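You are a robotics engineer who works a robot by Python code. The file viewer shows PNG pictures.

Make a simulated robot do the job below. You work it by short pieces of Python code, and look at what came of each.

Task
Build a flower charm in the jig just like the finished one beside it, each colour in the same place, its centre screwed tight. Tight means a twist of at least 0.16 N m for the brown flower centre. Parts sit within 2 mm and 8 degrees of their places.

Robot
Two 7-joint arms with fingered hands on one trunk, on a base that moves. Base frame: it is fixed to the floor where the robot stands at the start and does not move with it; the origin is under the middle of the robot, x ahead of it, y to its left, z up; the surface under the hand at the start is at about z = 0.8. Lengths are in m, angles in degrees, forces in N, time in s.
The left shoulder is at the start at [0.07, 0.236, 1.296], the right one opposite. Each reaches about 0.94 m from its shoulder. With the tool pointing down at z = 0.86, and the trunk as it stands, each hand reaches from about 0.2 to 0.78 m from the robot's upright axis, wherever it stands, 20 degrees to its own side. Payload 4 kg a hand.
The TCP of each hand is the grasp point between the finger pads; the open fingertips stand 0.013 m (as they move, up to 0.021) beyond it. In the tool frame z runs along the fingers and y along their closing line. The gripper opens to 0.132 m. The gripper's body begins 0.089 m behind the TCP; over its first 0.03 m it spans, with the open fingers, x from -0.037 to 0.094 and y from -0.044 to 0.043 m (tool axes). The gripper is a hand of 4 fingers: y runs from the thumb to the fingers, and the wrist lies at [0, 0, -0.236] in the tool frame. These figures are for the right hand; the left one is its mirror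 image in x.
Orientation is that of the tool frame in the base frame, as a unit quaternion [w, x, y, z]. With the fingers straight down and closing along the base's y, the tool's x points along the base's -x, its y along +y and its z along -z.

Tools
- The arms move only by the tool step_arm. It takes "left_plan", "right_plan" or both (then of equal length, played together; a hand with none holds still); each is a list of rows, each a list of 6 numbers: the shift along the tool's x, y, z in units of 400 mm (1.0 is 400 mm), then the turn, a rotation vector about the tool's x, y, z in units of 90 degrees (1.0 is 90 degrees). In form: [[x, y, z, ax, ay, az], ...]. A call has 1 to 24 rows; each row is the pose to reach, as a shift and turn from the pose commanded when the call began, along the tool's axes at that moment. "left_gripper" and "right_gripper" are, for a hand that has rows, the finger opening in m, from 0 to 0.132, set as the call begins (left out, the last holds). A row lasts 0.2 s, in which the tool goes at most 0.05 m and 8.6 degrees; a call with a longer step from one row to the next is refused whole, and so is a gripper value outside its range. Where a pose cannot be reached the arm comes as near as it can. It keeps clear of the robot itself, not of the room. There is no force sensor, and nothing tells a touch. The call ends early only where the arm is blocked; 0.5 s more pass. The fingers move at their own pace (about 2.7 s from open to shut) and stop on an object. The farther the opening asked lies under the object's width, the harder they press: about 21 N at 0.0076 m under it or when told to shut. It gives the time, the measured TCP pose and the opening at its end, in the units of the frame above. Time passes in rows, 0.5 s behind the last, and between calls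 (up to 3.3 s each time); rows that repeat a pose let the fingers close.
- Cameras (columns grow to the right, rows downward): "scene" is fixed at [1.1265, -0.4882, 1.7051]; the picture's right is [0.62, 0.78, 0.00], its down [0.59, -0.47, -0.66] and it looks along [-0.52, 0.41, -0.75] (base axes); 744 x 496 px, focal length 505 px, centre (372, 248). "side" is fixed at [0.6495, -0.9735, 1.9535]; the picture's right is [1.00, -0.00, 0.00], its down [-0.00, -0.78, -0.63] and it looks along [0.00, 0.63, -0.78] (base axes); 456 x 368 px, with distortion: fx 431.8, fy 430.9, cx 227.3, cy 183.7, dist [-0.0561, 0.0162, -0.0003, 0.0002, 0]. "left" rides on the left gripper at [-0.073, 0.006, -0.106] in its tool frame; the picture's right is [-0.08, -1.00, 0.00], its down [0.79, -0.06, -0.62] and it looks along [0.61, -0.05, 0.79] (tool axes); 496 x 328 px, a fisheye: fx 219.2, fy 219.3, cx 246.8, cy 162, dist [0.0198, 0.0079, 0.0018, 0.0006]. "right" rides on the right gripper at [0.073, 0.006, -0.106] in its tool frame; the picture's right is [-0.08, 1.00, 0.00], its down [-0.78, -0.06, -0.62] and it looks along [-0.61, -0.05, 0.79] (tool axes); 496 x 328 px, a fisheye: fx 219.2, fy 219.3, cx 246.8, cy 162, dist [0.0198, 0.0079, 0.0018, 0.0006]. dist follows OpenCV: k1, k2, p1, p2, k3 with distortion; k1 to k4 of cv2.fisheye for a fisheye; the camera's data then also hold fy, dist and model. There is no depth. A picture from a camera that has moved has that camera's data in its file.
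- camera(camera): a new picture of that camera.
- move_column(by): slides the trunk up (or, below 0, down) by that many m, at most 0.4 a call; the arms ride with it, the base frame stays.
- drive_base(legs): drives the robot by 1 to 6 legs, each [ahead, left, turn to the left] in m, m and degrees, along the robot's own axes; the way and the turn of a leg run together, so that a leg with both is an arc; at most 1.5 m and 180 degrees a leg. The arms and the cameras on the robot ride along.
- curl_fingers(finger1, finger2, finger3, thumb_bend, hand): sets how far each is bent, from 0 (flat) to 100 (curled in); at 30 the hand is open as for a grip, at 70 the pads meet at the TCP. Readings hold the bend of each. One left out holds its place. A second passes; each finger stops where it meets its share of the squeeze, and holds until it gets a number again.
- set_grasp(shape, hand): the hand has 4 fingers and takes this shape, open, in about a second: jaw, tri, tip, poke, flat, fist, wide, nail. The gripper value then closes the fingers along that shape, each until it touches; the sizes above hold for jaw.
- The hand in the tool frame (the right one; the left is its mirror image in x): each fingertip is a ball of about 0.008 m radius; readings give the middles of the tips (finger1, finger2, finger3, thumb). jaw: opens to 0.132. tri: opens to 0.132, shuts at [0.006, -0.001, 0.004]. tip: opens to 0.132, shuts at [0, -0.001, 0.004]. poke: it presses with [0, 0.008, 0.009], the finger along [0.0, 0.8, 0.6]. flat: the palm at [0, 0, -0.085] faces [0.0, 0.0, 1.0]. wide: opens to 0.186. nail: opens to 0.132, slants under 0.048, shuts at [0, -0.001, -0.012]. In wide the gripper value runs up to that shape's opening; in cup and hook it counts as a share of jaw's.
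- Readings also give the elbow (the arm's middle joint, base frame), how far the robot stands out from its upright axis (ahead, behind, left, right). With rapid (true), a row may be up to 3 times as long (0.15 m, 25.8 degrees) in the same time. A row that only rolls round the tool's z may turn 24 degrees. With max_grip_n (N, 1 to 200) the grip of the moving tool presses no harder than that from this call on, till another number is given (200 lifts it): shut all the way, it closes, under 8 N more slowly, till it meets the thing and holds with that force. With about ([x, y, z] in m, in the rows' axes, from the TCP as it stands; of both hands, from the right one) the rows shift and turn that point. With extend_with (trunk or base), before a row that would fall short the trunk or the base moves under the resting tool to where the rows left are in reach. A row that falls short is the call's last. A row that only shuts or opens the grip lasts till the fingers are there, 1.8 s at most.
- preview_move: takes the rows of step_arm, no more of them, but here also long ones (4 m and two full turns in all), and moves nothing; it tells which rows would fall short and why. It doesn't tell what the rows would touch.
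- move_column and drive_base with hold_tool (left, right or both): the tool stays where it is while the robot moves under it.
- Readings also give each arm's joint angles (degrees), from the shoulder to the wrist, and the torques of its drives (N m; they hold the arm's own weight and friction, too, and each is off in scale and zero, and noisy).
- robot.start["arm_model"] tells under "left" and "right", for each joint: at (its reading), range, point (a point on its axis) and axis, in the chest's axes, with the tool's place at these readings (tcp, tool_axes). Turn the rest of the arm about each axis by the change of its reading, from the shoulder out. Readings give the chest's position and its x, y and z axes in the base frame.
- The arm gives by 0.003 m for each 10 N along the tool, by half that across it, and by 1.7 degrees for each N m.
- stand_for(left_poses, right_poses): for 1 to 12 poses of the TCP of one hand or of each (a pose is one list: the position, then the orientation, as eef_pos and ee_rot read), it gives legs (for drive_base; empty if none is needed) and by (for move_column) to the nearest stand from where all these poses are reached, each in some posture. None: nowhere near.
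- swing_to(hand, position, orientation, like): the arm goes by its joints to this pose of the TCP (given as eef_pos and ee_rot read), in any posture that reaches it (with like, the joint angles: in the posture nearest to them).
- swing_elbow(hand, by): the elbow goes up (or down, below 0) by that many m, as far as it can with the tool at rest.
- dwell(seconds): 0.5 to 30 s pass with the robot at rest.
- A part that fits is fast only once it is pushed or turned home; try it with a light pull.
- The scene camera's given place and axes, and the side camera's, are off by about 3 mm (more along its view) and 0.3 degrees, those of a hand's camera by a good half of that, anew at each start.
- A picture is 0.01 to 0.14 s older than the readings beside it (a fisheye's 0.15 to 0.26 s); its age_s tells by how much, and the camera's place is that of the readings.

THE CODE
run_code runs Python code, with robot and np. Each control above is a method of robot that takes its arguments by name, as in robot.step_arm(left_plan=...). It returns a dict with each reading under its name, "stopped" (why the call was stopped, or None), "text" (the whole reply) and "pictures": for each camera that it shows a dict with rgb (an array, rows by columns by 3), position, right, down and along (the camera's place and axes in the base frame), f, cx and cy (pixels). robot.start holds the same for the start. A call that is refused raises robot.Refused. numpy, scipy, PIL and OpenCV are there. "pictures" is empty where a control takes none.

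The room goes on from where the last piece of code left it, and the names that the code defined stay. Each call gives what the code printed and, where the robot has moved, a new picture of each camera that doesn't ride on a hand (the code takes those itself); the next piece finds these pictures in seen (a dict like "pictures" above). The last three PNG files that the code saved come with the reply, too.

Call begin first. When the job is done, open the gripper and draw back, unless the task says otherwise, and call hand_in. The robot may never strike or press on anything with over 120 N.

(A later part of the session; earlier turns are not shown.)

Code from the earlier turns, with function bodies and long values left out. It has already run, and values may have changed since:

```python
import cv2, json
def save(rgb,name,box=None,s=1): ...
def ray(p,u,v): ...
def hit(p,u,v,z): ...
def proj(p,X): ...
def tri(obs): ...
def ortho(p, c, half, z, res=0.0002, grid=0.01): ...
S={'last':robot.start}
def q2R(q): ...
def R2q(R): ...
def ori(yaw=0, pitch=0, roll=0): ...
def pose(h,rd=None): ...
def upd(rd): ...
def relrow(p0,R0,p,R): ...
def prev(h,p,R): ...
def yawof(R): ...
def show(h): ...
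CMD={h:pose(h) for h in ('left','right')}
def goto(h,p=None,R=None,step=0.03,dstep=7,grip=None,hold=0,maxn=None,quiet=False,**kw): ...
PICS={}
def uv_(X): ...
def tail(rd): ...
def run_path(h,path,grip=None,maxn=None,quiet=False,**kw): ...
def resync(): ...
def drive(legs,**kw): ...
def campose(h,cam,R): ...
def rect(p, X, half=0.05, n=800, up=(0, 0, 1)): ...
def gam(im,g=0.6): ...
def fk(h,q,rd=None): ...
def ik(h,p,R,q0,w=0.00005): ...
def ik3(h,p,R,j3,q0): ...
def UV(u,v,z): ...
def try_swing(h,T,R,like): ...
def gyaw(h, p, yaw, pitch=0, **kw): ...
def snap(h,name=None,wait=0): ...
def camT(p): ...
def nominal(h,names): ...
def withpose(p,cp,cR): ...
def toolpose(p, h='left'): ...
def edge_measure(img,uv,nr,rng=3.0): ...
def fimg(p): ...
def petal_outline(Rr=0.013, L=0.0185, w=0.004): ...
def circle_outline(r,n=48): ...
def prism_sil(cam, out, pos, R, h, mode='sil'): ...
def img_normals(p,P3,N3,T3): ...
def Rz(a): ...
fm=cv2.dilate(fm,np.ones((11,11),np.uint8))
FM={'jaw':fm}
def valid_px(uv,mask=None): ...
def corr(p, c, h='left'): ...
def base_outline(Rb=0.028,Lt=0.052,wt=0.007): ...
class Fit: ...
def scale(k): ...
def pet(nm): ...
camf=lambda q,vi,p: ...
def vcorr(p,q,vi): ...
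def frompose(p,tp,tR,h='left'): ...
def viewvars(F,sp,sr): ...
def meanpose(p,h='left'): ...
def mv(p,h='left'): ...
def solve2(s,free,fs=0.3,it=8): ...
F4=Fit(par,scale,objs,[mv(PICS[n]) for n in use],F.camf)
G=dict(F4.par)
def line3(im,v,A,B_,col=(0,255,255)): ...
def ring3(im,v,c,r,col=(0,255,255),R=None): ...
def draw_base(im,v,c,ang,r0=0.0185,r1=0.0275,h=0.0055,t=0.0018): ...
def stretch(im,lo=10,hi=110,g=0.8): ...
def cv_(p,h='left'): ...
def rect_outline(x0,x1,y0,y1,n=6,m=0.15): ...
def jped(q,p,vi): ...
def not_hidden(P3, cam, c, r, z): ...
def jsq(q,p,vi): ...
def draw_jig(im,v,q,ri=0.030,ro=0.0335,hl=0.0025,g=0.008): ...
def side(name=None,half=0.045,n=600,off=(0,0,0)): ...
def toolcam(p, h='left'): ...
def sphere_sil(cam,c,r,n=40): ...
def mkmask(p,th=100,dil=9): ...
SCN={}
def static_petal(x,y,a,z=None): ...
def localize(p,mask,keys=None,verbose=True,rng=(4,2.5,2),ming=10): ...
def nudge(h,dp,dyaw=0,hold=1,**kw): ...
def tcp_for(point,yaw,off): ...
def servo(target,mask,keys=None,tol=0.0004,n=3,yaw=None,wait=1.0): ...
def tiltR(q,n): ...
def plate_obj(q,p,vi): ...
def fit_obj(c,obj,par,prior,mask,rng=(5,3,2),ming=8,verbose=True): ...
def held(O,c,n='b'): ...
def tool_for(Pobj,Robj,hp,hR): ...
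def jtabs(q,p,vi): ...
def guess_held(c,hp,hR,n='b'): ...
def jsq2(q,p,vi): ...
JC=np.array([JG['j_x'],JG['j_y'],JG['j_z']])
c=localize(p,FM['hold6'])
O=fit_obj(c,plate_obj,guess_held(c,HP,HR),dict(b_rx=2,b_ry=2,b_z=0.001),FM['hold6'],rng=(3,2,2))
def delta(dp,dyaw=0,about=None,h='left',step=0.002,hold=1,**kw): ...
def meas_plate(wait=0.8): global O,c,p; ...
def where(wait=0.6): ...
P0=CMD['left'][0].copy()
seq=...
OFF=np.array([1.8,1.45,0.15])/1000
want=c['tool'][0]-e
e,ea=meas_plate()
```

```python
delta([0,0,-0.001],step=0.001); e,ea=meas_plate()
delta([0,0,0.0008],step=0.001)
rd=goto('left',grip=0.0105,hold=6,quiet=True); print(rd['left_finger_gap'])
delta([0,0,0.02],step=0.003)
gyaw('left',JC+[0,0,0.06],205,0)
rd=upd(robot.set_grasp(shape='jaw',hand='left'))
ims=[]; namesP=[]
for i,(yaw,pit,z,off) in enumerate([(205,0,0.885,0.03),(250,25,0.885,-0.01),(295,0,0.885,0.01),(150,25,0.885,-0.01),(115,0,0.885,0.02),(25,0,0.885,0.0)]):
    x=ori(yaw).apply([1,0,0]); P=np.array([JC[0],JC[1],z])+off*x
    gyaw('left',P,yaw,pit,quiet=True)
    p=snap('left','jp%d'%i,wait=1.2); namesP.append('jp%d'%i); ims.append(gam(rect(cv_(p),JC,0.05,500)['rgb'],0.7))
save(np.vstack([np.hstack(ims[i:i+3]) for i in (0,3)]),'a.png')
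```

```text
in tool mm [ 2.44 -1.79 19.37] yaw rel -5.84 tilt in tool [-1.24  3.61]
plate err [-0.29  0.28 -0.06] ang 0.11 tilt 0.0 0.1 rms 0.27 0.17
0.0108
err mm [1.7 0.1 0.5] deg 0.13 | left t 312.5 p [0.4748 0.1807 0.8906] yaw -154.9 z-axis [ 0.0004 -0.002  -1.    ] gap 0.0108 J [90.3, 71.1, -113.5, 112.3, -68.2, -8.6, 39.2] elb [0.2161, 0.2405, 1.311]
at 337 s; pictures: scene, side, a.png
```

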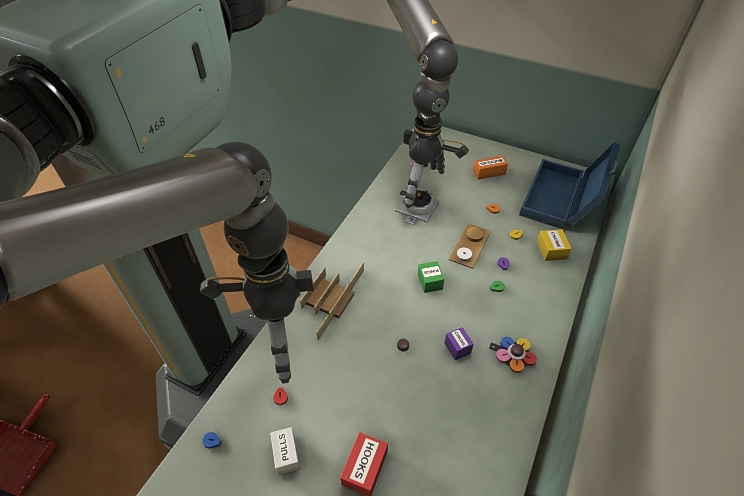

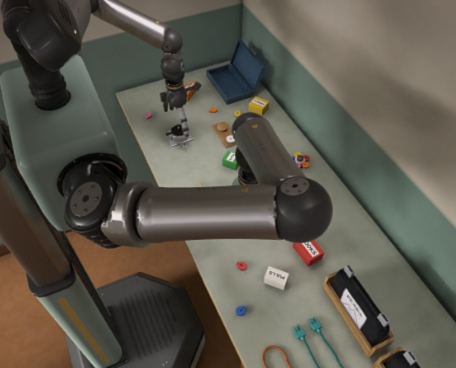

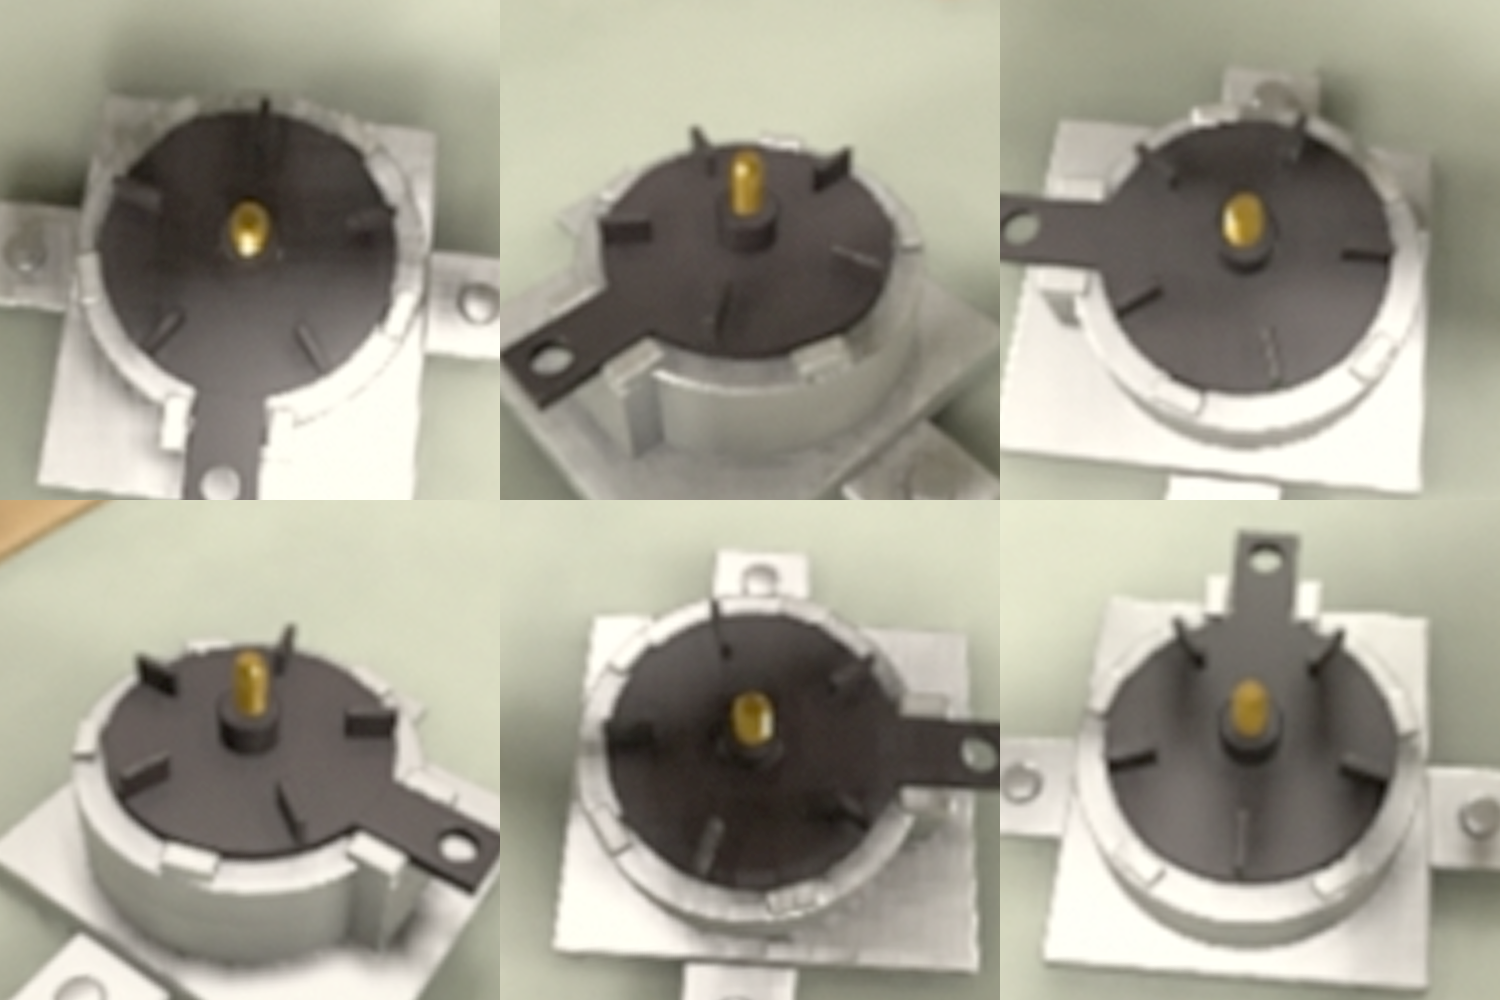

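```python
PV=[cv_(PICS[n]) for n in namesP]
ob=dict(SCN); ob['b']=plate_obj
FP=Fit(dict(b_x=JC[0],b_y=JC[1],b_z=JC[2]+0.003,b_a=205.1,b_rx=0,b_ry=0),scale,ob,PV,lambda q,vi,p:vcorr(p,q,vi)); vk=viewvars(FP,0.0006,0.06)
bk=['b_x','b_y','b_z','b_a','b_rx','b_ry']
for r_,fs in ((3,1),(2.5,0.4),(2,0.3)): FP.measure(r_,fm,8,0.4); FP.solve(bk+vk,fs,5)
FP.report(bk)
PL=dict((k,FP.par[k]) for k in bk); PL['b_rx']=PL['b_ry']=0
def local_patch(cam,c,ang,xr,yr,res=0.00005):
    xs=np.arange(xr[0],xr[1],res); ys=np.arange(yr[1],yr[0],-res); X,Y=np.meshgrid(xs,ys)
    P=Rz(ang).apply(np.c_[X.ravel(),Y.ravel(),np.zeros(X.size)])+c
    uv=proj(cam,P).astype(np.float32); return cv2.remap(fimg(cam),uv[:,0].reshape(X.shape),uv[:,1].reshape(X.shape),cv2.INTER_CUBIC),xs,ys,uv
acc=[];dirs=[]
for vi in range(len(F4.views)):
    cam=F4.camf(F4.par,vi,F4.views[vi])
    for nm in ('orange','yellow','purple'):
        cc=np.array([G[nm+'_x'],G[nm+'_y'],G['zt']+G['ph']]); d=cam['position']-cc
        if np.linalg.norm(d)>0.26 or d[2]/np.linalg.norm(d)<0.68: continue
        im,xs,ys,uv=local_patch(cam,cc,G[nm+'_a'],(-0.014,0.008),(-0.006,0.006))
        if not valid_px(uv[::500],fm).all(): continue
        g=im.max(2); g=g/np.median(g); acc.append(g); dl=Rz(-G[nm+'_a']).apply(d/d[2])
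        w=np.clip(0.93-g,0,None)*(abs(ys)[:,None]<0.0035)*((xs>-0.012)&(xs<0.006)); 
        pr=w.sum(0); half=np.where(pr>0.5*np.median(pr[(xs>-0.006)&(xs<0)]))[0]
        print(vi,nm,'D %.2f'%np.linalg.norm(d),'view',np.round(dl[:2],2),'ends %.2f %.2f'%(xs[half[0]]*1000,xs[half[-1]]*1000),'yc %.2f'%((w.sum(1)@ys)/w.sum()*1000))
m=np.mean(acc,0); save(np.clip(m*200,0,255),'a.png',None,2)
```

```text
rms 0.217 n 1408 | b_x=472.87(0.07) b_y=180.73(0.10) b_z=833.76(0.13) b_a=205.23(0.13) b_rx=0.47(0.39) b_ry=0.30(0.27)
0 orange D 0.20 view [ 0.26 -0.64] ends -9.05 1.40 yc 0.23
1 purple D 0.24 view [ 0.47 -0.01] ends -8.90 1.70 yc 0.12
2 yellow D 0.19 view [ 0.23 -0.51] ends -8.65 1.65 yc 0.03
2 purple D 0.23 view [0.9  0.11] ends -8.55 1.10 yc 0.12
4 orange D 0.19 view [-0.39 -0.46] ends -8.75 1.15 yc 0.09
4 purple D 0.23 view [0.87 0.48] ends -8.70 1.25 yc 0.06
6 orange D 0.21 view [-0.34 -0.72] ends -8.80 1.05 yc 0.15
6 yellow D 0.22 view [ 0.76 -0.4 ] ends -8.65 1.50 yc -0.05
6 purple D 0.21 view [0.61 0.56] ends -8.90 1.25 yc 0.07
8 yellow D 0.24 view [ 0.98 -0.14] ends -8.70 1.20 yc -0.07
9 orange D 0.25 view [-0.01 -0.79] ends -8.35 1.60 yc 0.09
9 yellow D 0.23 view [ 0.61 -0.  ] ends -8.20 1.75 yc -0.21
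10 orange D 0.24 view [-0.01 -0.56] ends -8.75 1.40 yc 0.21
10 yellow D 0.23 view [ 0.43 -0.11] ends -8.45 1.60 yc -0.08
10 purple D 0.23 view [0.35 0.21] ends -8.80 1.50 yc 0.22
11 orange D 0.23 view [-0.5  -0.53] ends -8.85 0.20 yc 0.16
11 yellow D 0.26 view [ 0.71 -0.57] ends -8.30 1.55 yc 0.04
11 purple D 0.26 view [0.72 0.62] ends -8.70 1.30 yc 0.10
12 orange D 0.23 view [-0.31 -0.79] ends -8.70 1.15 yc 0.32
12 yellow D 0.23 view [ 0.79 -0.3 ] ends -8.35 1.25 yc -0.04
14 yellow D 0.22 view [ 0.49 -0.56] ends -8.50 1.60 yc -0.08
14 purple D 0.23 view [0.83 0.38] ends -8.70 1.50 yc 0.07
15 orange D 0.17 view [-0.95 -0.08] ends -8.50 0.80 yc -0.19
16 yellow D 0.20 view [ 0.26 -0.53] ends -8.75 1.60 yc -0.04
at 337 s; pictures: a.png
```

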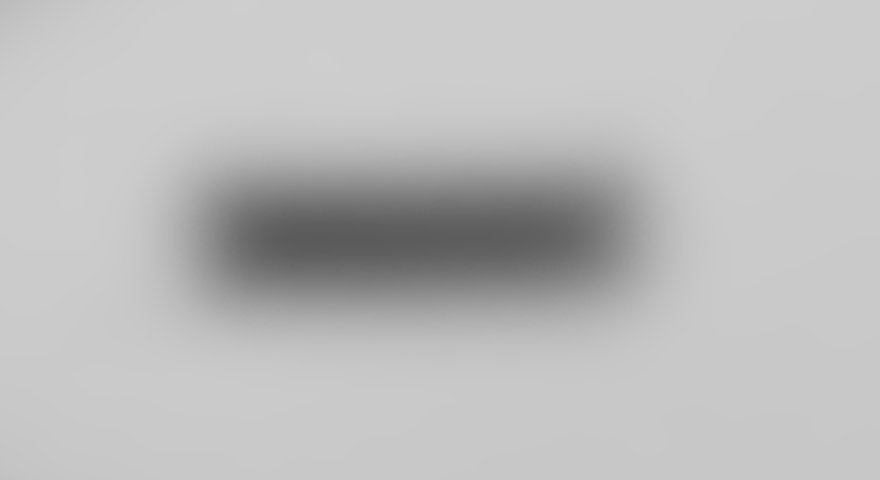

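```python
MV=[cv_(PICS[n],'right') for n in ('model1','model2','model3')]
par=dict(m_x=0.908,m_y=0.050,m_z=0.8116,m_a=205,rc=0.027,mw_z=0.816,mc_z=0.828,cR=0.0115)
def mpet(k):
    def f(q,p,vi):
        a=q['m_a']+36+72*k; cc=np.array([q['m_x'],q['m_y'],q['m_z']])+Rz(a).apply([q['rc'],0,0])
        out=petal_outline(G['pR'],G['pL'],G['pw']); o=prism_sil(p['position'],out,cc,Rz(a),G['ph'])
        ok=(out[0][:,0]>0.004)&not_hidden(o[0],p['position'],(q['m_x'],q['m_y']),0.018,0.817)&not_hidden(o[0],p['position'],(q['m_x'],q['m_y']),0.013,0.83)
        for dk in (1,-1):
            c2=np.array([q['m_x'],q['m_y'],0])+Rz(a+72*dk).apply([q['rc'],0,0]); ok&=not_hidden(o[0],p['position'],c2,0.0145,0.8135)
        return o+(ok,)
    return f
ob={'p%d'%k:mpet(k) for k in range(5)}
FMo=Fit(par,scale,ob,MV,lambda q,vi,p:vcorr(p,q,vi),dict(m_z=0.0003)); vk=viewvars(FMo,0.0015,0.15)
for r_,fs in ((5,1.5),(3,0.6),(2,0.3),(2,0.3)): FMo.measure(r_,None,8,0.4); FMo.solve(['m_x','m_y','m_z','m_a','rc']+vk,fs,6)
FMo.report(['m_x','m_y','m_z','m_a','rc'])
ims=[]
for vi in range(3):
    cam=FMo.camf(FMo.par,vi,MV[vi]); mc=np.array([FMo.par['m_x'],FMo.par['m_y'],FMo.par['m_z']])
    im=FMo.draw(vi,mc,0.045,600); v=rect(cam,mc,0.045,600)
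    ring3(im,v,mc+[0,0,0.004],0.017,(255,0,0)); ring3(im,v,mc+[0,0,0.004],0.0115,(255,255,0)); ring3(im,v,mc+[0,0,0.015],0.0115,(255,255,0)); ims.append(im)
save(np.hstack(ims),'a.png')
# ribs: mean of all side-on views, in the rib's vertical plane
acc=[]
for FF,cc,ang in ((F4,np.array([G['b_x'],G['b_y'],G['b_z']]),G['b_a']),(FP,np.array([PL['b_x'],PL['b_y'],PL['b_z']]),PL['b_a'])):
  for vi in range(len(FF.views)):
    cam=FF.camf(FF.par,vi,FF.views[vi])
    for k in range(5):
        R=Rz(ang+36+72*k); d=R.inv().apply(cam['position']-(cc+R.apply([0.0235,0,0.003]))); d/=np.linalg.norm(d)
        if abs(d[1])<0.6: continue
        xs=np.arange(0.014,0.033,0.00005); zs=np.arange(0.010,-0.003,-0.00005); X,Z=np.meshgrid(xs,zs)
        uv=proj(cam,R.apply(np.c_[X.ravel(),np.full(X.size,np.sign(d[1])*0.001),Z.ravel()])+cc).astype(np.float32)
        im=cv2.remap(fimg(cam),uv[:,0].reshape(X.shape),uv[:,1].reshape(X.shape),cv2.INTER_CUBIC); im=stretch(im,0,130).copy()
        for x in (0.019,0.028): cv2.line(im,(int((x-0.014)/0.00005),0),(int((x-0.014)/0.00005),260),(0,255,255),1)
        for z in (0,0.0065): cv2.line(im,(0,int((0.01-z)/0.00005)),(380,int((0.01-z)/0.00005)),(0,255,255),1)
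        acc.append(im)
print(len(acc)); acc=(acc+[acc[0]*0]*16)[:16]
save(np.vstack([np.hstack(acc[i:i+4]) for i in (0,4,8,12)]),'b.png')
```

```text
rms 0.250 n 284 | m_x=911.12(1.10) m_y=49.18(0.92) m_z=811.55(0.29) m_a=206.21(0.15) rc=26.11(0.23)
13
at 337 s; pictures: a.png, b.png
```

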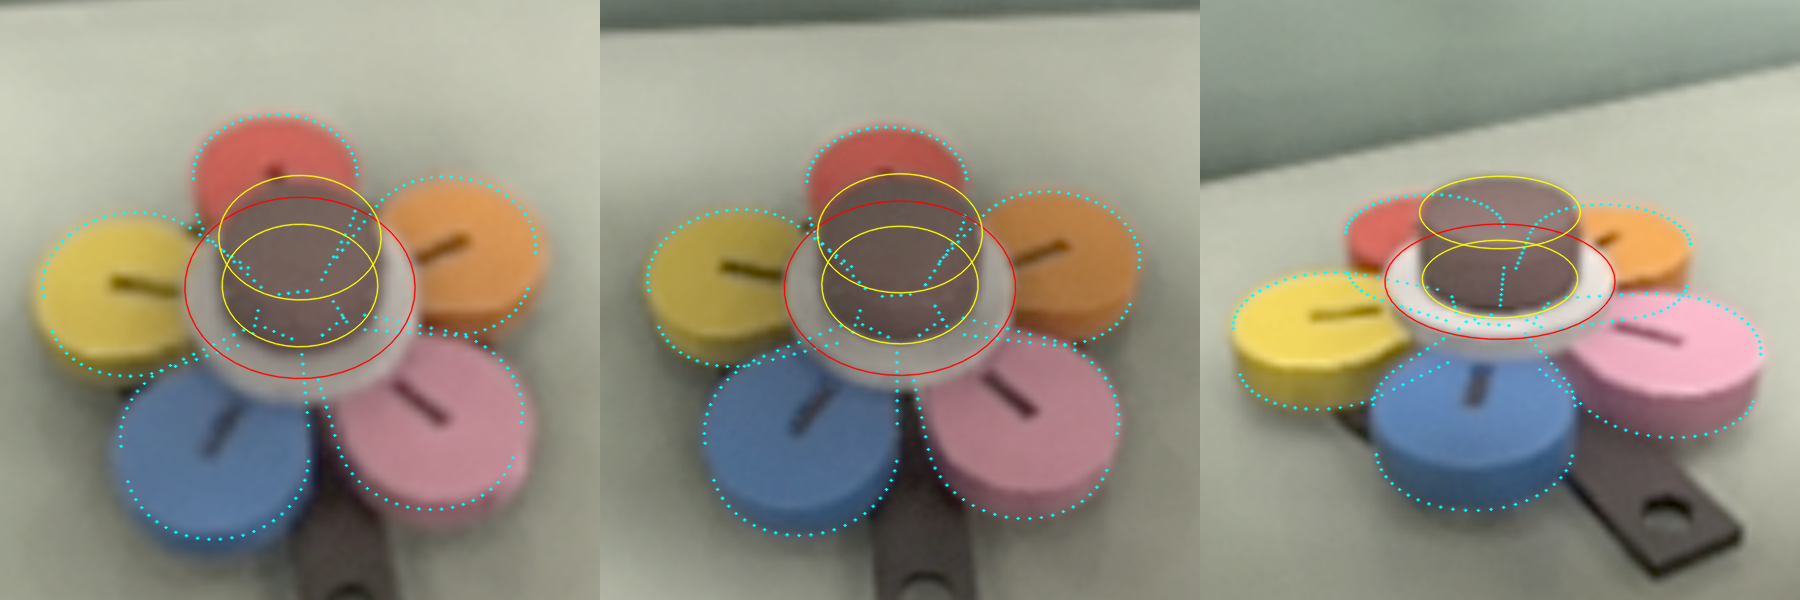

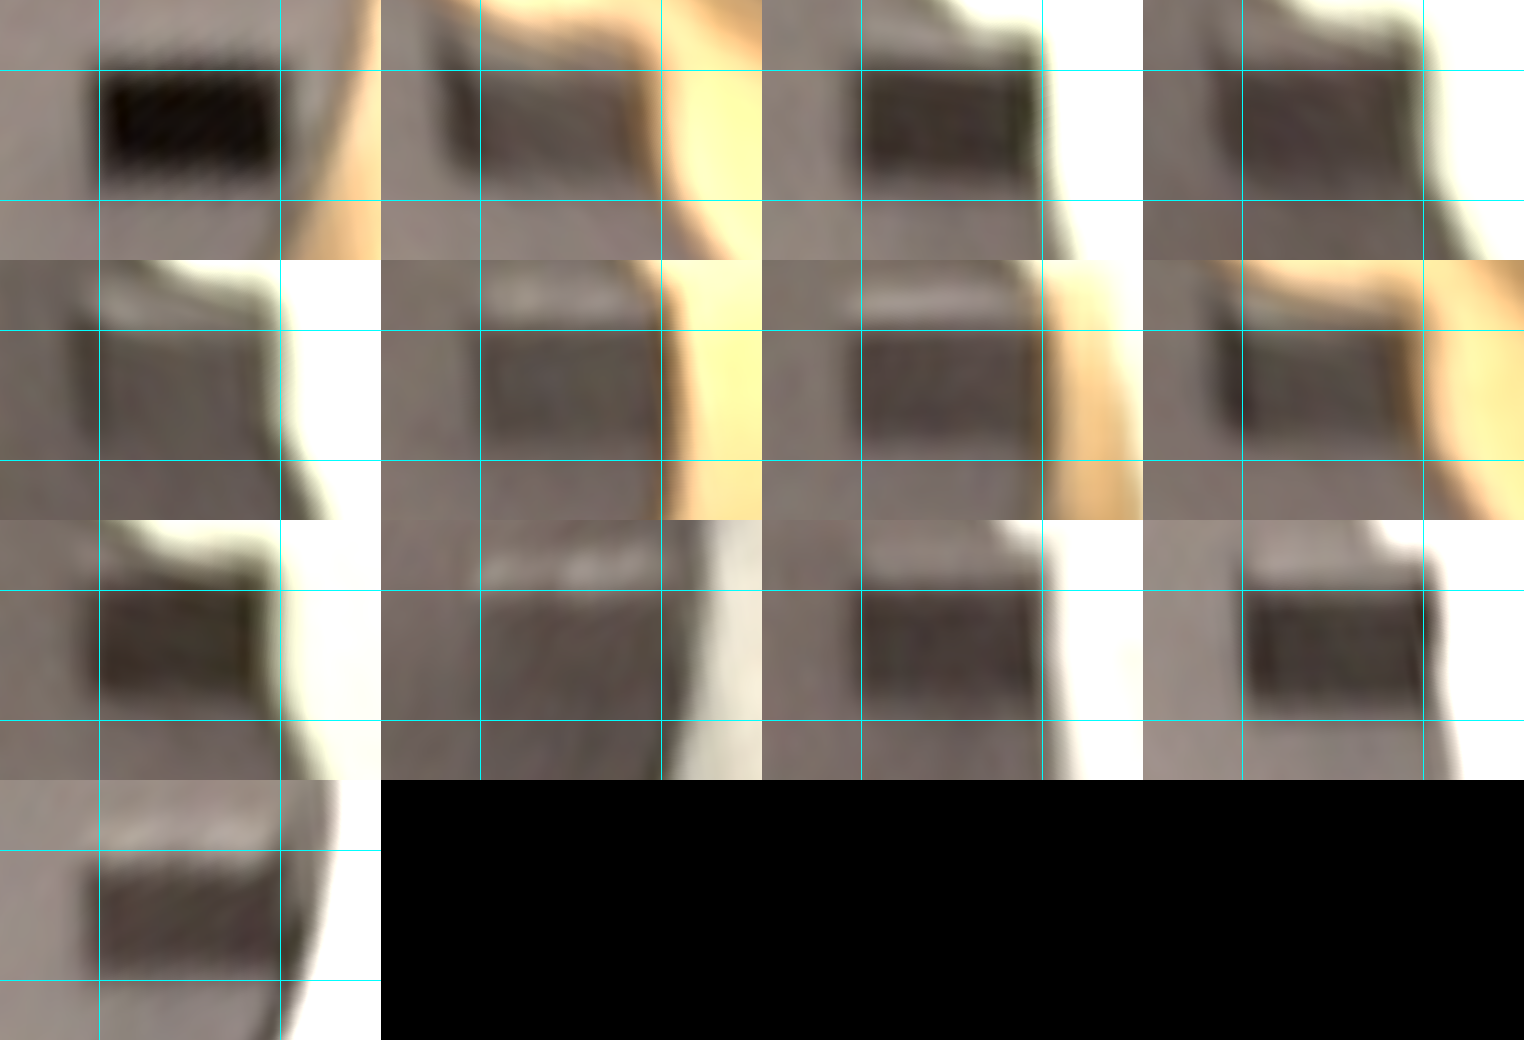

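```python
RC=0.0268
gyaw('left',(0.56,0.27,0.95),90,0,quiet=True)
gyaw('left',(0.60,0.31,0.94),205,0)
p=snap('left','over1',wait=1); cA=localize(p,fm,['orange','yellow','purple','green','w'])
a=ortho(cA,(0.64,0.33),0.2,G['zt'],0.0005,0.02)
gyaw('left',(0.60,0.31,0.94),100,0)
p=snap('left','over2',wait=1); cB=localize(p,fm,['orange','yellow','purple','green','w'])
b=ortho(cB,(0.64,0.33),0.2,G['zt'],0.0005,0.02)
save(np.hstack([a,b]),'a.png')
```

```text
err mm [ 2.2  1.4 -1.1] deg 0.33 | left t 344.5 p [0.6022 0.3114 0.9389] yaw -154.9 z-axis [-0.003  -0.0048 -1.    ] gap 0.1311 J [96.1, 51.2, -113.7, 69.5, -73.4, 10.3, 18.8] elb [0.3394, 0.223, 1.3276]
rms 0.217 n 98 | v0_x=-1.04(0.33) v0_y=0.17(0.35) v0_z=0.85(0.33) v0_rx=-0.01(0.06) v0_ry=0.01(0.06) v0_rz=-0.00(0.05)
err mm [ 1.7  1.4 -0.7] deg 0.18 | left t 349.2 p [0.6017 0.3114 0.9393] yaw 100.1 z-axis [ 0.0002 -0.0028 -1.    ] gap 0.1311 J [100.2, 49.9, -123.2, 71.2, -67.6, 14.2, -82.9] elb [0.3418, 0.2208, 1.3488]
rms 0.177 n 50 | v0_x=0.23(0.42) v0_y=0.22(0.39) v0_z=-0.13(0.65) v0_rx=0.01(0.07) v0_ry=-0.01(0.07) v0_rz=0.00(0.07)
at 350 s; pictures: scene, side, a.png
```

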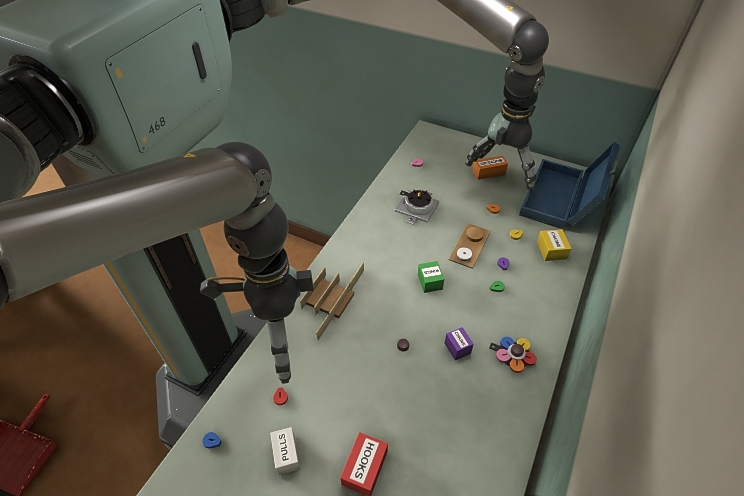

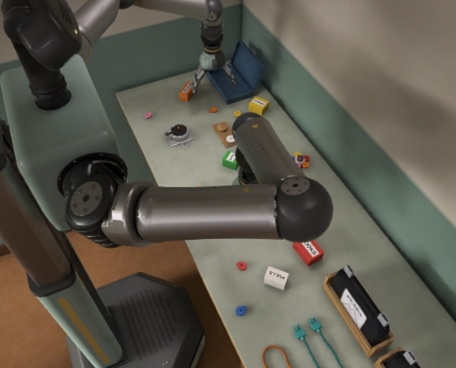

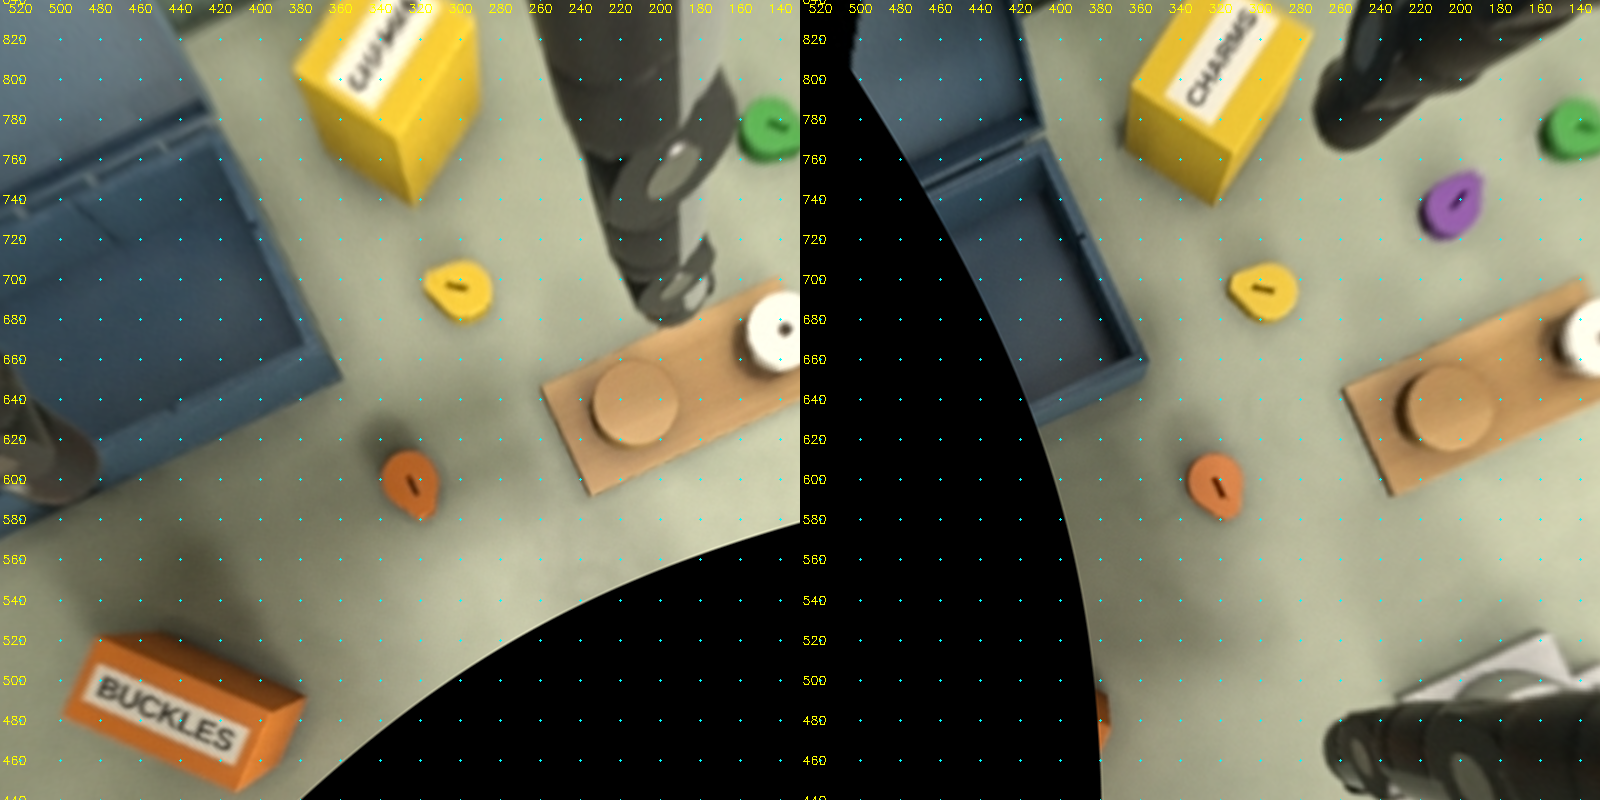

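```python
gyaw('left',(0.585,0.31,0.92),24.3,0)
rd=upd(robot.set_grasp(shape='tip',hand='left'))
rd=goto('left',grip=0.036,maxn=7,hold=12,quiet=True); print(rd['left_fingertips'],rd['left_finger_gap'])
p=snap('left','tip36',wait=0.5)
def finger_mask(ft,dil=7):
    # capsule model of the pinch as seen from the left camera
    tc=toolcam(PICS['tip26']); m=np.zeros((328,496),np.uint8)
    def caps(a,b,r):
        pts=np.vstack([proj(tc,sphere_sil(tc['position'],np.array(x,float),r,16)[0]) for x in (a,b)])
        cv2.fillConvexPoly(m,cv2.convexHull(pts.astype(np.int32)),1)
    f=np.array(ft[1]); t=np.array(ft[3])
    f2=f+[0,0.018,-0.016]; f3=f2+[0,0.012,-0.032]; caps(f,f2,0.0085); caps(f2,f3,0.0115); caps(f3,(0,0.03,-0.09),0.014)
    t2=t+[0,-0.0105,-0.019]; t3=t2+[0,-0.019,-0.028]; caps(t,t2,0.010); caps(t2,t3,0.0135); caps(t3,(0,-0.03,-0.09),0.016)
    for i in (0,2):
        o=np.array(ft[i]); caps(o,(o[0],0.03,-0.085),0.013); caps(o+[0,0.005,-0.01],(o[0],0.05,-0.06),0.014)
    m[282:,:]=1
    return cv2.dilate(m,cv2.getStructuringElement(cv2.MORPH_ELLIPSE,(dil,dil)))
def curmask(dil=7): return finger_mask(S['last']['left_fingertips'],dil)
def showmask(p,m):
    im=gam(p['rgb']).copy(); cs,_=cv2.findContours(m,cv2.RETR_LIST,cv2.CHAIN_APPROX_NONE); cv2.drawContours(im,cs,-1,(255,0,0),1); return im
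save(np.vstack([showmask(p,curmask()),showmask(PICS['hov1'],finger_mask(PICS['hov1']['rd']['left_fingertips']))]),'a.png',None,2)
```

```text
err mm [-0.6  1.3  0.2] deg 0.13 | left t 353.1 p [0.5844 0.3113 0.9202] yaw 24.2 z-axis [ 0.0004 -0.002  -1.    ] gap 0.1311 J [102.5, 50.7, -130.6, 74.9, -61.7, 15.3, -155.8] elb [0.3349, 0.2228, 1.3507]
[[-0.0229, 0.1037, -0.012], [0.0003, 0.0261, 0.0052], [0.0231, 0.1033, -0.0134], [-0.0005, -0.028, 0.0028]] 0.0366
at 359 s; pictures: scene, side, a.png
```

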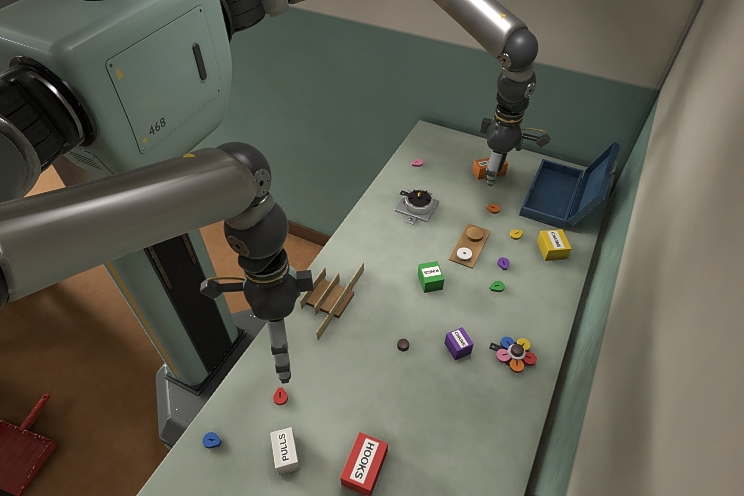

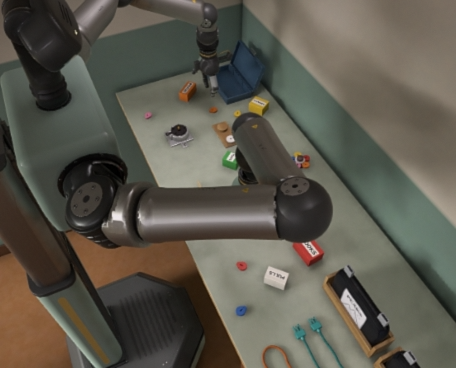

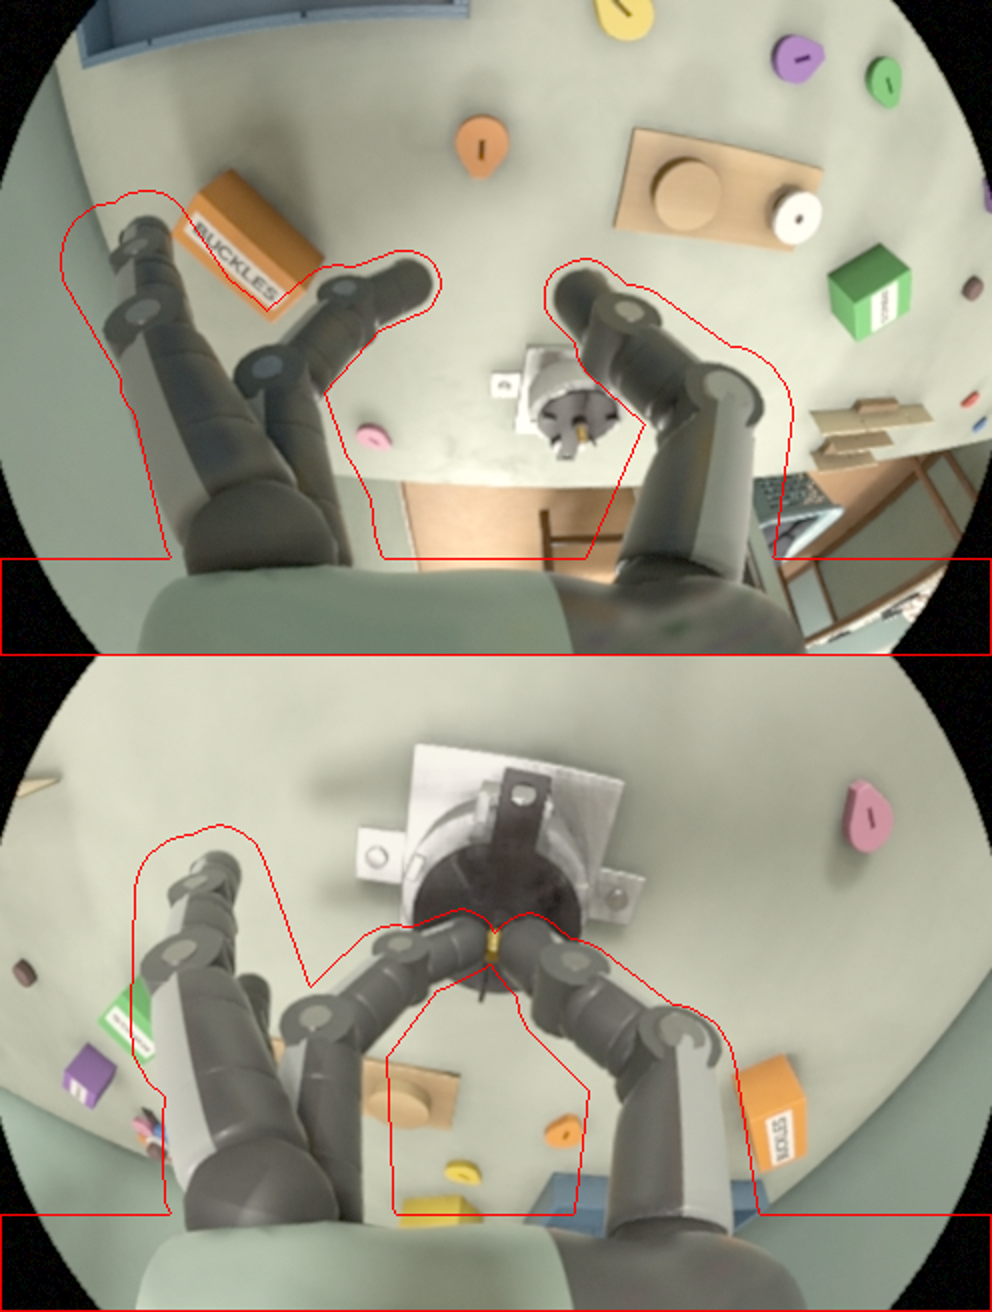

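```python
SLX=-0.0036
def petal_obj(q,p,vi): return prism_sil(p['position'],petal_outline(G['pR'],G['pL'],G['pw']),np.array([q['p_x'],q['p_y'],q['p_z']]),tiltR(q,'p'),G['ph'])
def slot_obj(q,p,vi):
    P=[];N=[]
    for sg in (1,-1):
        P.append(np.c_[SLX+np.linspace(-0.0038,0.0038,8),np.full(8,sg*q['sw'])]); N.append(np.tile([0,sg],(8,1)))
        P.append(np.c_[np.full(2,SLX+sg*q['sl']),[-0.0003,0.0003]]); N.append(np.tile([sg,0],(2,1)))
    return prism_sil(p['position'],(np.vstack(P),np.vstack(N)),np.array([q['p_x'],q['p_y'],q['p_z']]),tiltR(q,'p'),0,'top')
def fit_petal(c,par,prior,mask,rng=(4,2.5),verbose=True):
    par=dict(par); par.setdefault('sw',0.0013); par.setdefault('sl',0.0051); prior=dict(prior); prior.update(sw=0.0004,sl=0.0004)
    O=Fit(par,scale,{'o':petal_obj},[c],lambda q,vi,p:p,prior); free=[k for k in par if k.startswith('p_')]
    for r_,fs in zip(rng,(1.0,0.4)): O.measure(r_,mask,10); O.solve(free,fs,6)
    O.objs['s']=slot_obj
    for i in range(2): O.measure(1.6,mask,10); O.solve(free+['sw','sl'],0.3,6)
    if verbose: O.report()
    return O
def flat_petal(c,x,y,a,mask,z=None,rng=(4,2.5),verbose=True):
    z=G['zt']+G['ph'] if z is None else z
    return fit_petal(c,dict(p_x=x,p_y=y,p_z=z,p_a=a),dict(p_z=0.0003),mask,rng,verbose)
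OFFS=[]
def look(keys=None,wait=0.8):
    p=snap('left',wait=wait); m=curmask(); c=localize(p,m,keys,False); c['mask']=m
    OFFS.append(c['tool'][0]-CMD['left'][0]); return c
def off(n=3): return np.mean(OFFS[-n:],0)
def pick_approach(nm,x,y,a,yaw,dx=0.0,ztcp=0.0152,keys=None):
    global c,O
    ctr=np.array([x,y,G['zt']])+Rz(a).apply([dx,0,0])
    T=tcp_for(ctr,yaw,[0,-0.0005,ztcp]); o0=off() if OFFS else OFF
    gyaw('left',T-o0+[0,0,0.045],yaw,quiet=True,step=0.02); OFFS.clear()
    for h in (0.025,0.011):
        gyaw('left',T-(off() if OFFS else o0)+[0,0,h],yaw,quiet=True,step=0.008)
        c=look(keys); O=flat_petal(c,x,y,a,c['mask']); x,y,a=O.par['p_x'],O.par['p_y'],O.par['p_a']
        T=tcp_for(np.array([x,y,G['zt']])+Rz(a).apply([dx,0,0]),yaw,[0,-0.0005,ztcp]); print('tool-T',np.round((c['tool'][0]-T)*1000,2),'L',round(c['L'].rms,2),c['L'].n)
    return T
del SCN['orange']
SCN['b']=lambda q,p,vi: plate_obj(PL,p,vi)
T=pick_approach('orange',G['orange_x'],G['orange_y'],G['orange_a'],24.3)
for h in (0.002,0.0,-0.001):
    gyaw('left',T-off()+[0,0,h],24.3,quiet=True,step=0.003); c=look(); print(h,'tool-T',np.round((c['tool'][0]-T)*1000,2),S['last']['left_fingertips'],S['last']['left_joint torques']); OFFS.pop() if h<=0 else None
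O=flat_petal(c,O.par['p_x'],O.par['p_y'],O.par['p_a'],c['mask']); held(O,c,'p')
save(O.draw(0,(O.par['p_x'],O.par['p_y'],0.808),0.04,700),'a.png')
```

```text
Traceback (most recent call last):
  File "code56", line 33, in pick_approach
    c=look(keys); O=flat_petal(c,x,y,a,c['mask']); x,y,a=O.par['p_x'],O.par['p_y'],O.par['p_a']
                    ~~~~~~~~~~^^^^^^^^^^^^^^^^^^^
  File "code56", line 20, in flat_petal
    return fit_petal(c,dict(p_x=x,p_y=y,p_z=z,p_a=a),dict(p_z=0.0003),mask,rng,verbose)
  File "code56", line 13, in fit_petal
    for r_,fs in zip(rng,(1.0,0.4)): O.measure(r_,mask,10); O.solve(free,fs,6)
                                                            ~~~~~~~^^^^^^^^^^^
  File "code28", line 30, in solve2
    s.par=mk(x); r=np.concatenate([rv(s.par,vi) for vi in vis]); s.rms=1.48*np.median(abs(r)); s.n=len(r)
                   ~~~~~~~~~~~~~~^^^^^^^^^^^^^^^^^^^^^^^^^^^^^^
ValueError: need at least one array to concatenate
at 363 s; pictures: scene, side
```

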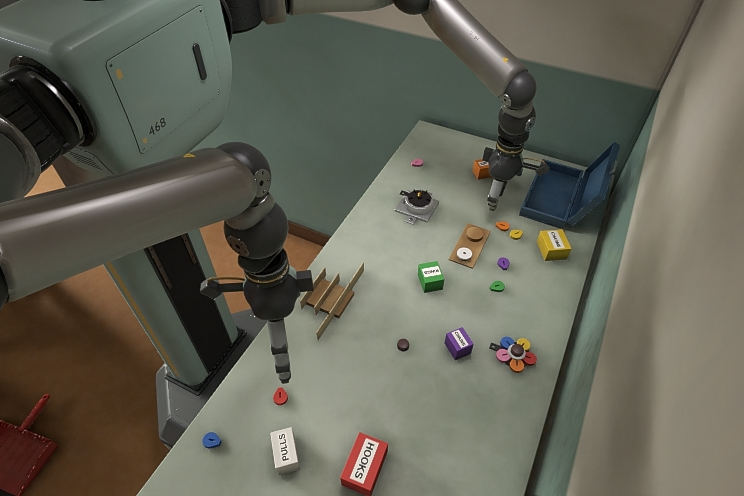

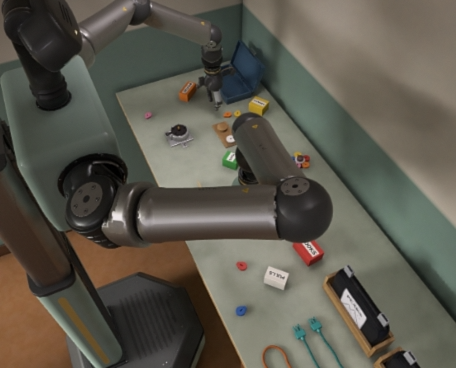

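```python
show('left'); print(CMD['left'][0],OFFS,c['tool'][0],S['last']['left_fingertips']); print(tail(S['last']))
print(G['zt'],G['ph'],G['orange_x'],G['orange_y'],OFF)
p=snap('left'); save(np.vstack([gam(c['rgb']),gam(p['rgb'])]),'a.png',None,2)
save(seen['scene']['rgb'],'b.png',(440,150,580,290),6)
```

```text
left t 362.6 p [0.5965 0.3233 0.8407] yaw 24.1 z-axis [ 0.002   0.0004 -1.    ] gap 0.0366 J [90.5, 44.3, -130.6, 61.9, -53.1, 17.9, -157.4] elb [0.3741, 0.2097, 1.3008]
[0.5969 0.3229 0.8416] [array([ 0.0016,  0.0011, -0.001 ])] [0.5986 0.324  0.8406] [[-0.0229, 0.1037, -0.012], [0.0003, 0.0261, 0.0052], [0.0231, 0.1033, -0.0134], [-0.0005, -0.028, 0.0028]]
time_s: 362.6
trunk travel left (down, up): [-0.802, 0.138]
robot x, y, heading: [0.2639, -0.3501, 25.1]
stands out: [0.689, 0.288, 0.584, 0.512]
0.8015656686977094 0.0070445346193776775 0.5989328864149845 0.32388845654797993 [0.0018 0.0014 0.0001]
at 363 s; pictures: a.png, b.png
```

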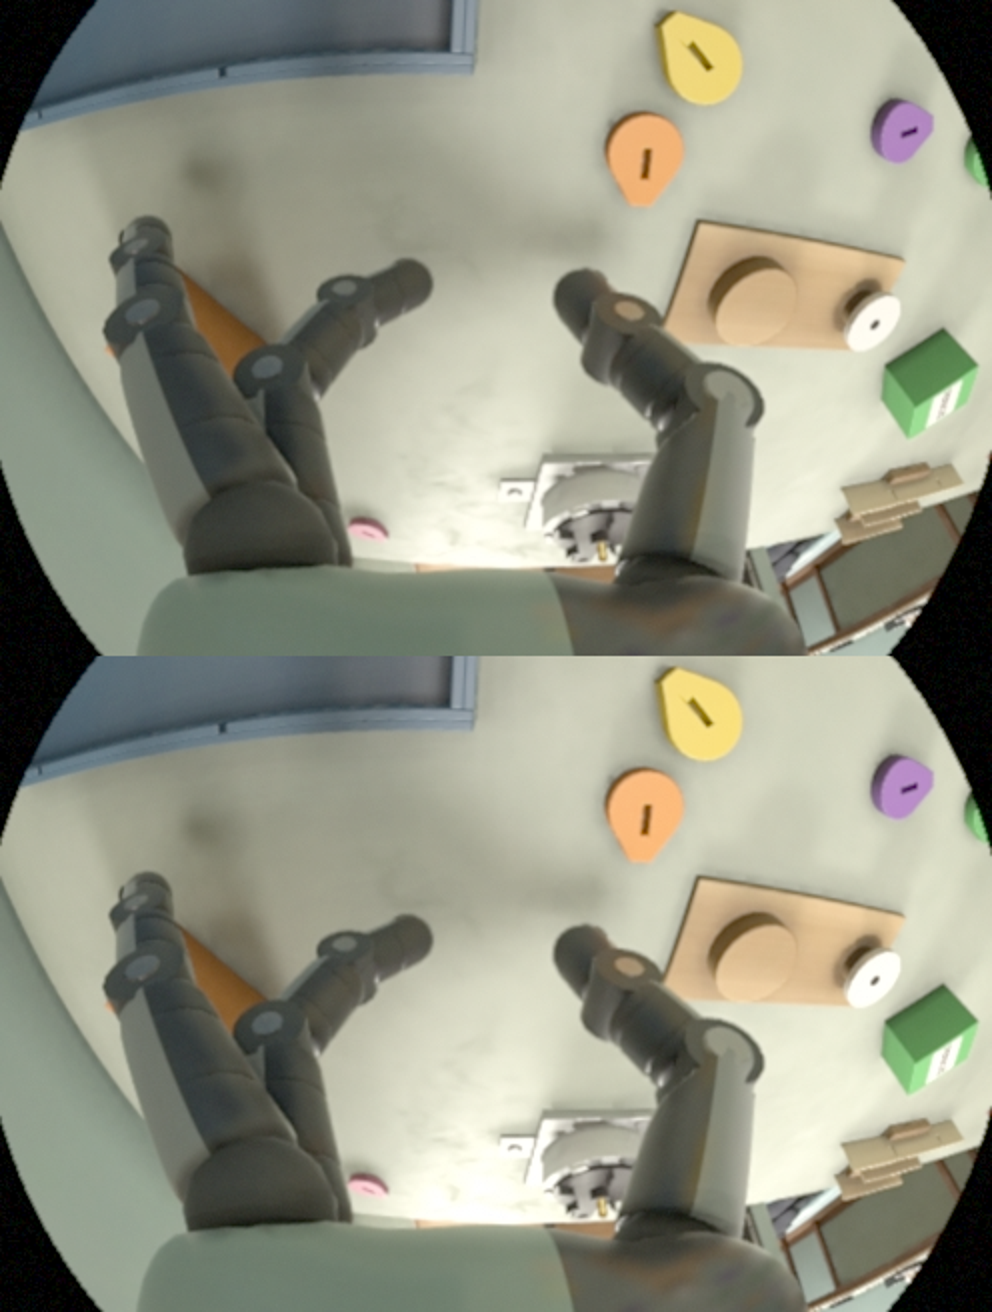

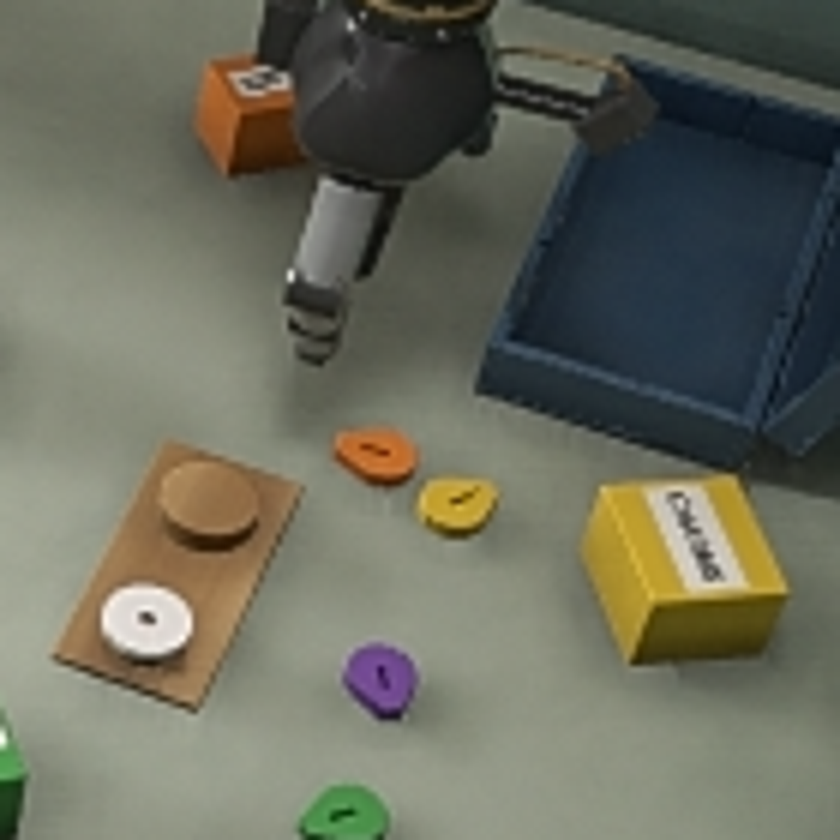

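```python
m=curmask(); c=localize(p,m)
a=hit(c,323,78.5,0.8086); b=hit(c,321,102,0.8086); print(a,b,np.degrees(np.arctan2(a[1]-b[1],a[0]-b[0])))
O=flat_petal(c,a[0],a[1],np.degrees(np.arctan2(a[1]-b[1],a[0]-b[0])),m,rng=(6,3))
O2=flat_petal(c,G['yellow_x'],G['yellow_y'],G['yellow_a'],m); print(G['yellow_x'],G['yellow_y'],G['yellow_a'])
save(O.draw(0,(O.par['p_x'],O.par['p_y'],0.808),0.04,600),'a.png')
xo,yo,ao=O.par['p_x'],O.par['p_y'],O.par['p_a']
gyaw('left',(0.62,0.29,0.91),24.3,quiet=True)
gyaw('left',(xo,yo,0.91),ao+180)
p=snap('left',wait=0.8); save(gam(p['rgb']),'b.png',None,2)
```

```text
rms 0.222 n 180 | v0_x=0.46(0.16) v0_y=0.57(0.13) v0_z=-1.00(0.23) v0_rx=-0.03(0.06) v0_ry=-0.15(0.04) v0_rz=-0.07(0.03)
[0.654  0.2957 0.8086] [0.6395 0.2863 0.8086] 32.7355276106882
rms 0.521 n 61 | p_x=654.92(0.09) p_y=294.04(0.13) p_z=808.39(0.29) p_a=14.72(1.10) sw=1.30(0.13) sl=4.49(0.22)
rms 0.181 n 72 | p_x=691.34(0.08) p_y=297.42(0.13) p_z=808.51(0.25) p_a=-102.38(0.65) sw=1.38(0.07) sl=5.33(0.15)
0.6912364107425809 0.2975795684791093 -104.13480378851379
err mm [ 3.2  1.  -0.2] deg 0.47 | left t 369.4 p [0.6581 0.295  0.9098] yaw -165.1 z-axis [-0.0032 -0.0065 -1.    ] gap 0.0366 J [87.0, 40.4, -106.6, 54.5, -73.3, 9.0, 5.6] elb [0.4018, 0.1961, 1.3031]
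at 370 s; pictures: scene, side, a.png, b.png
```

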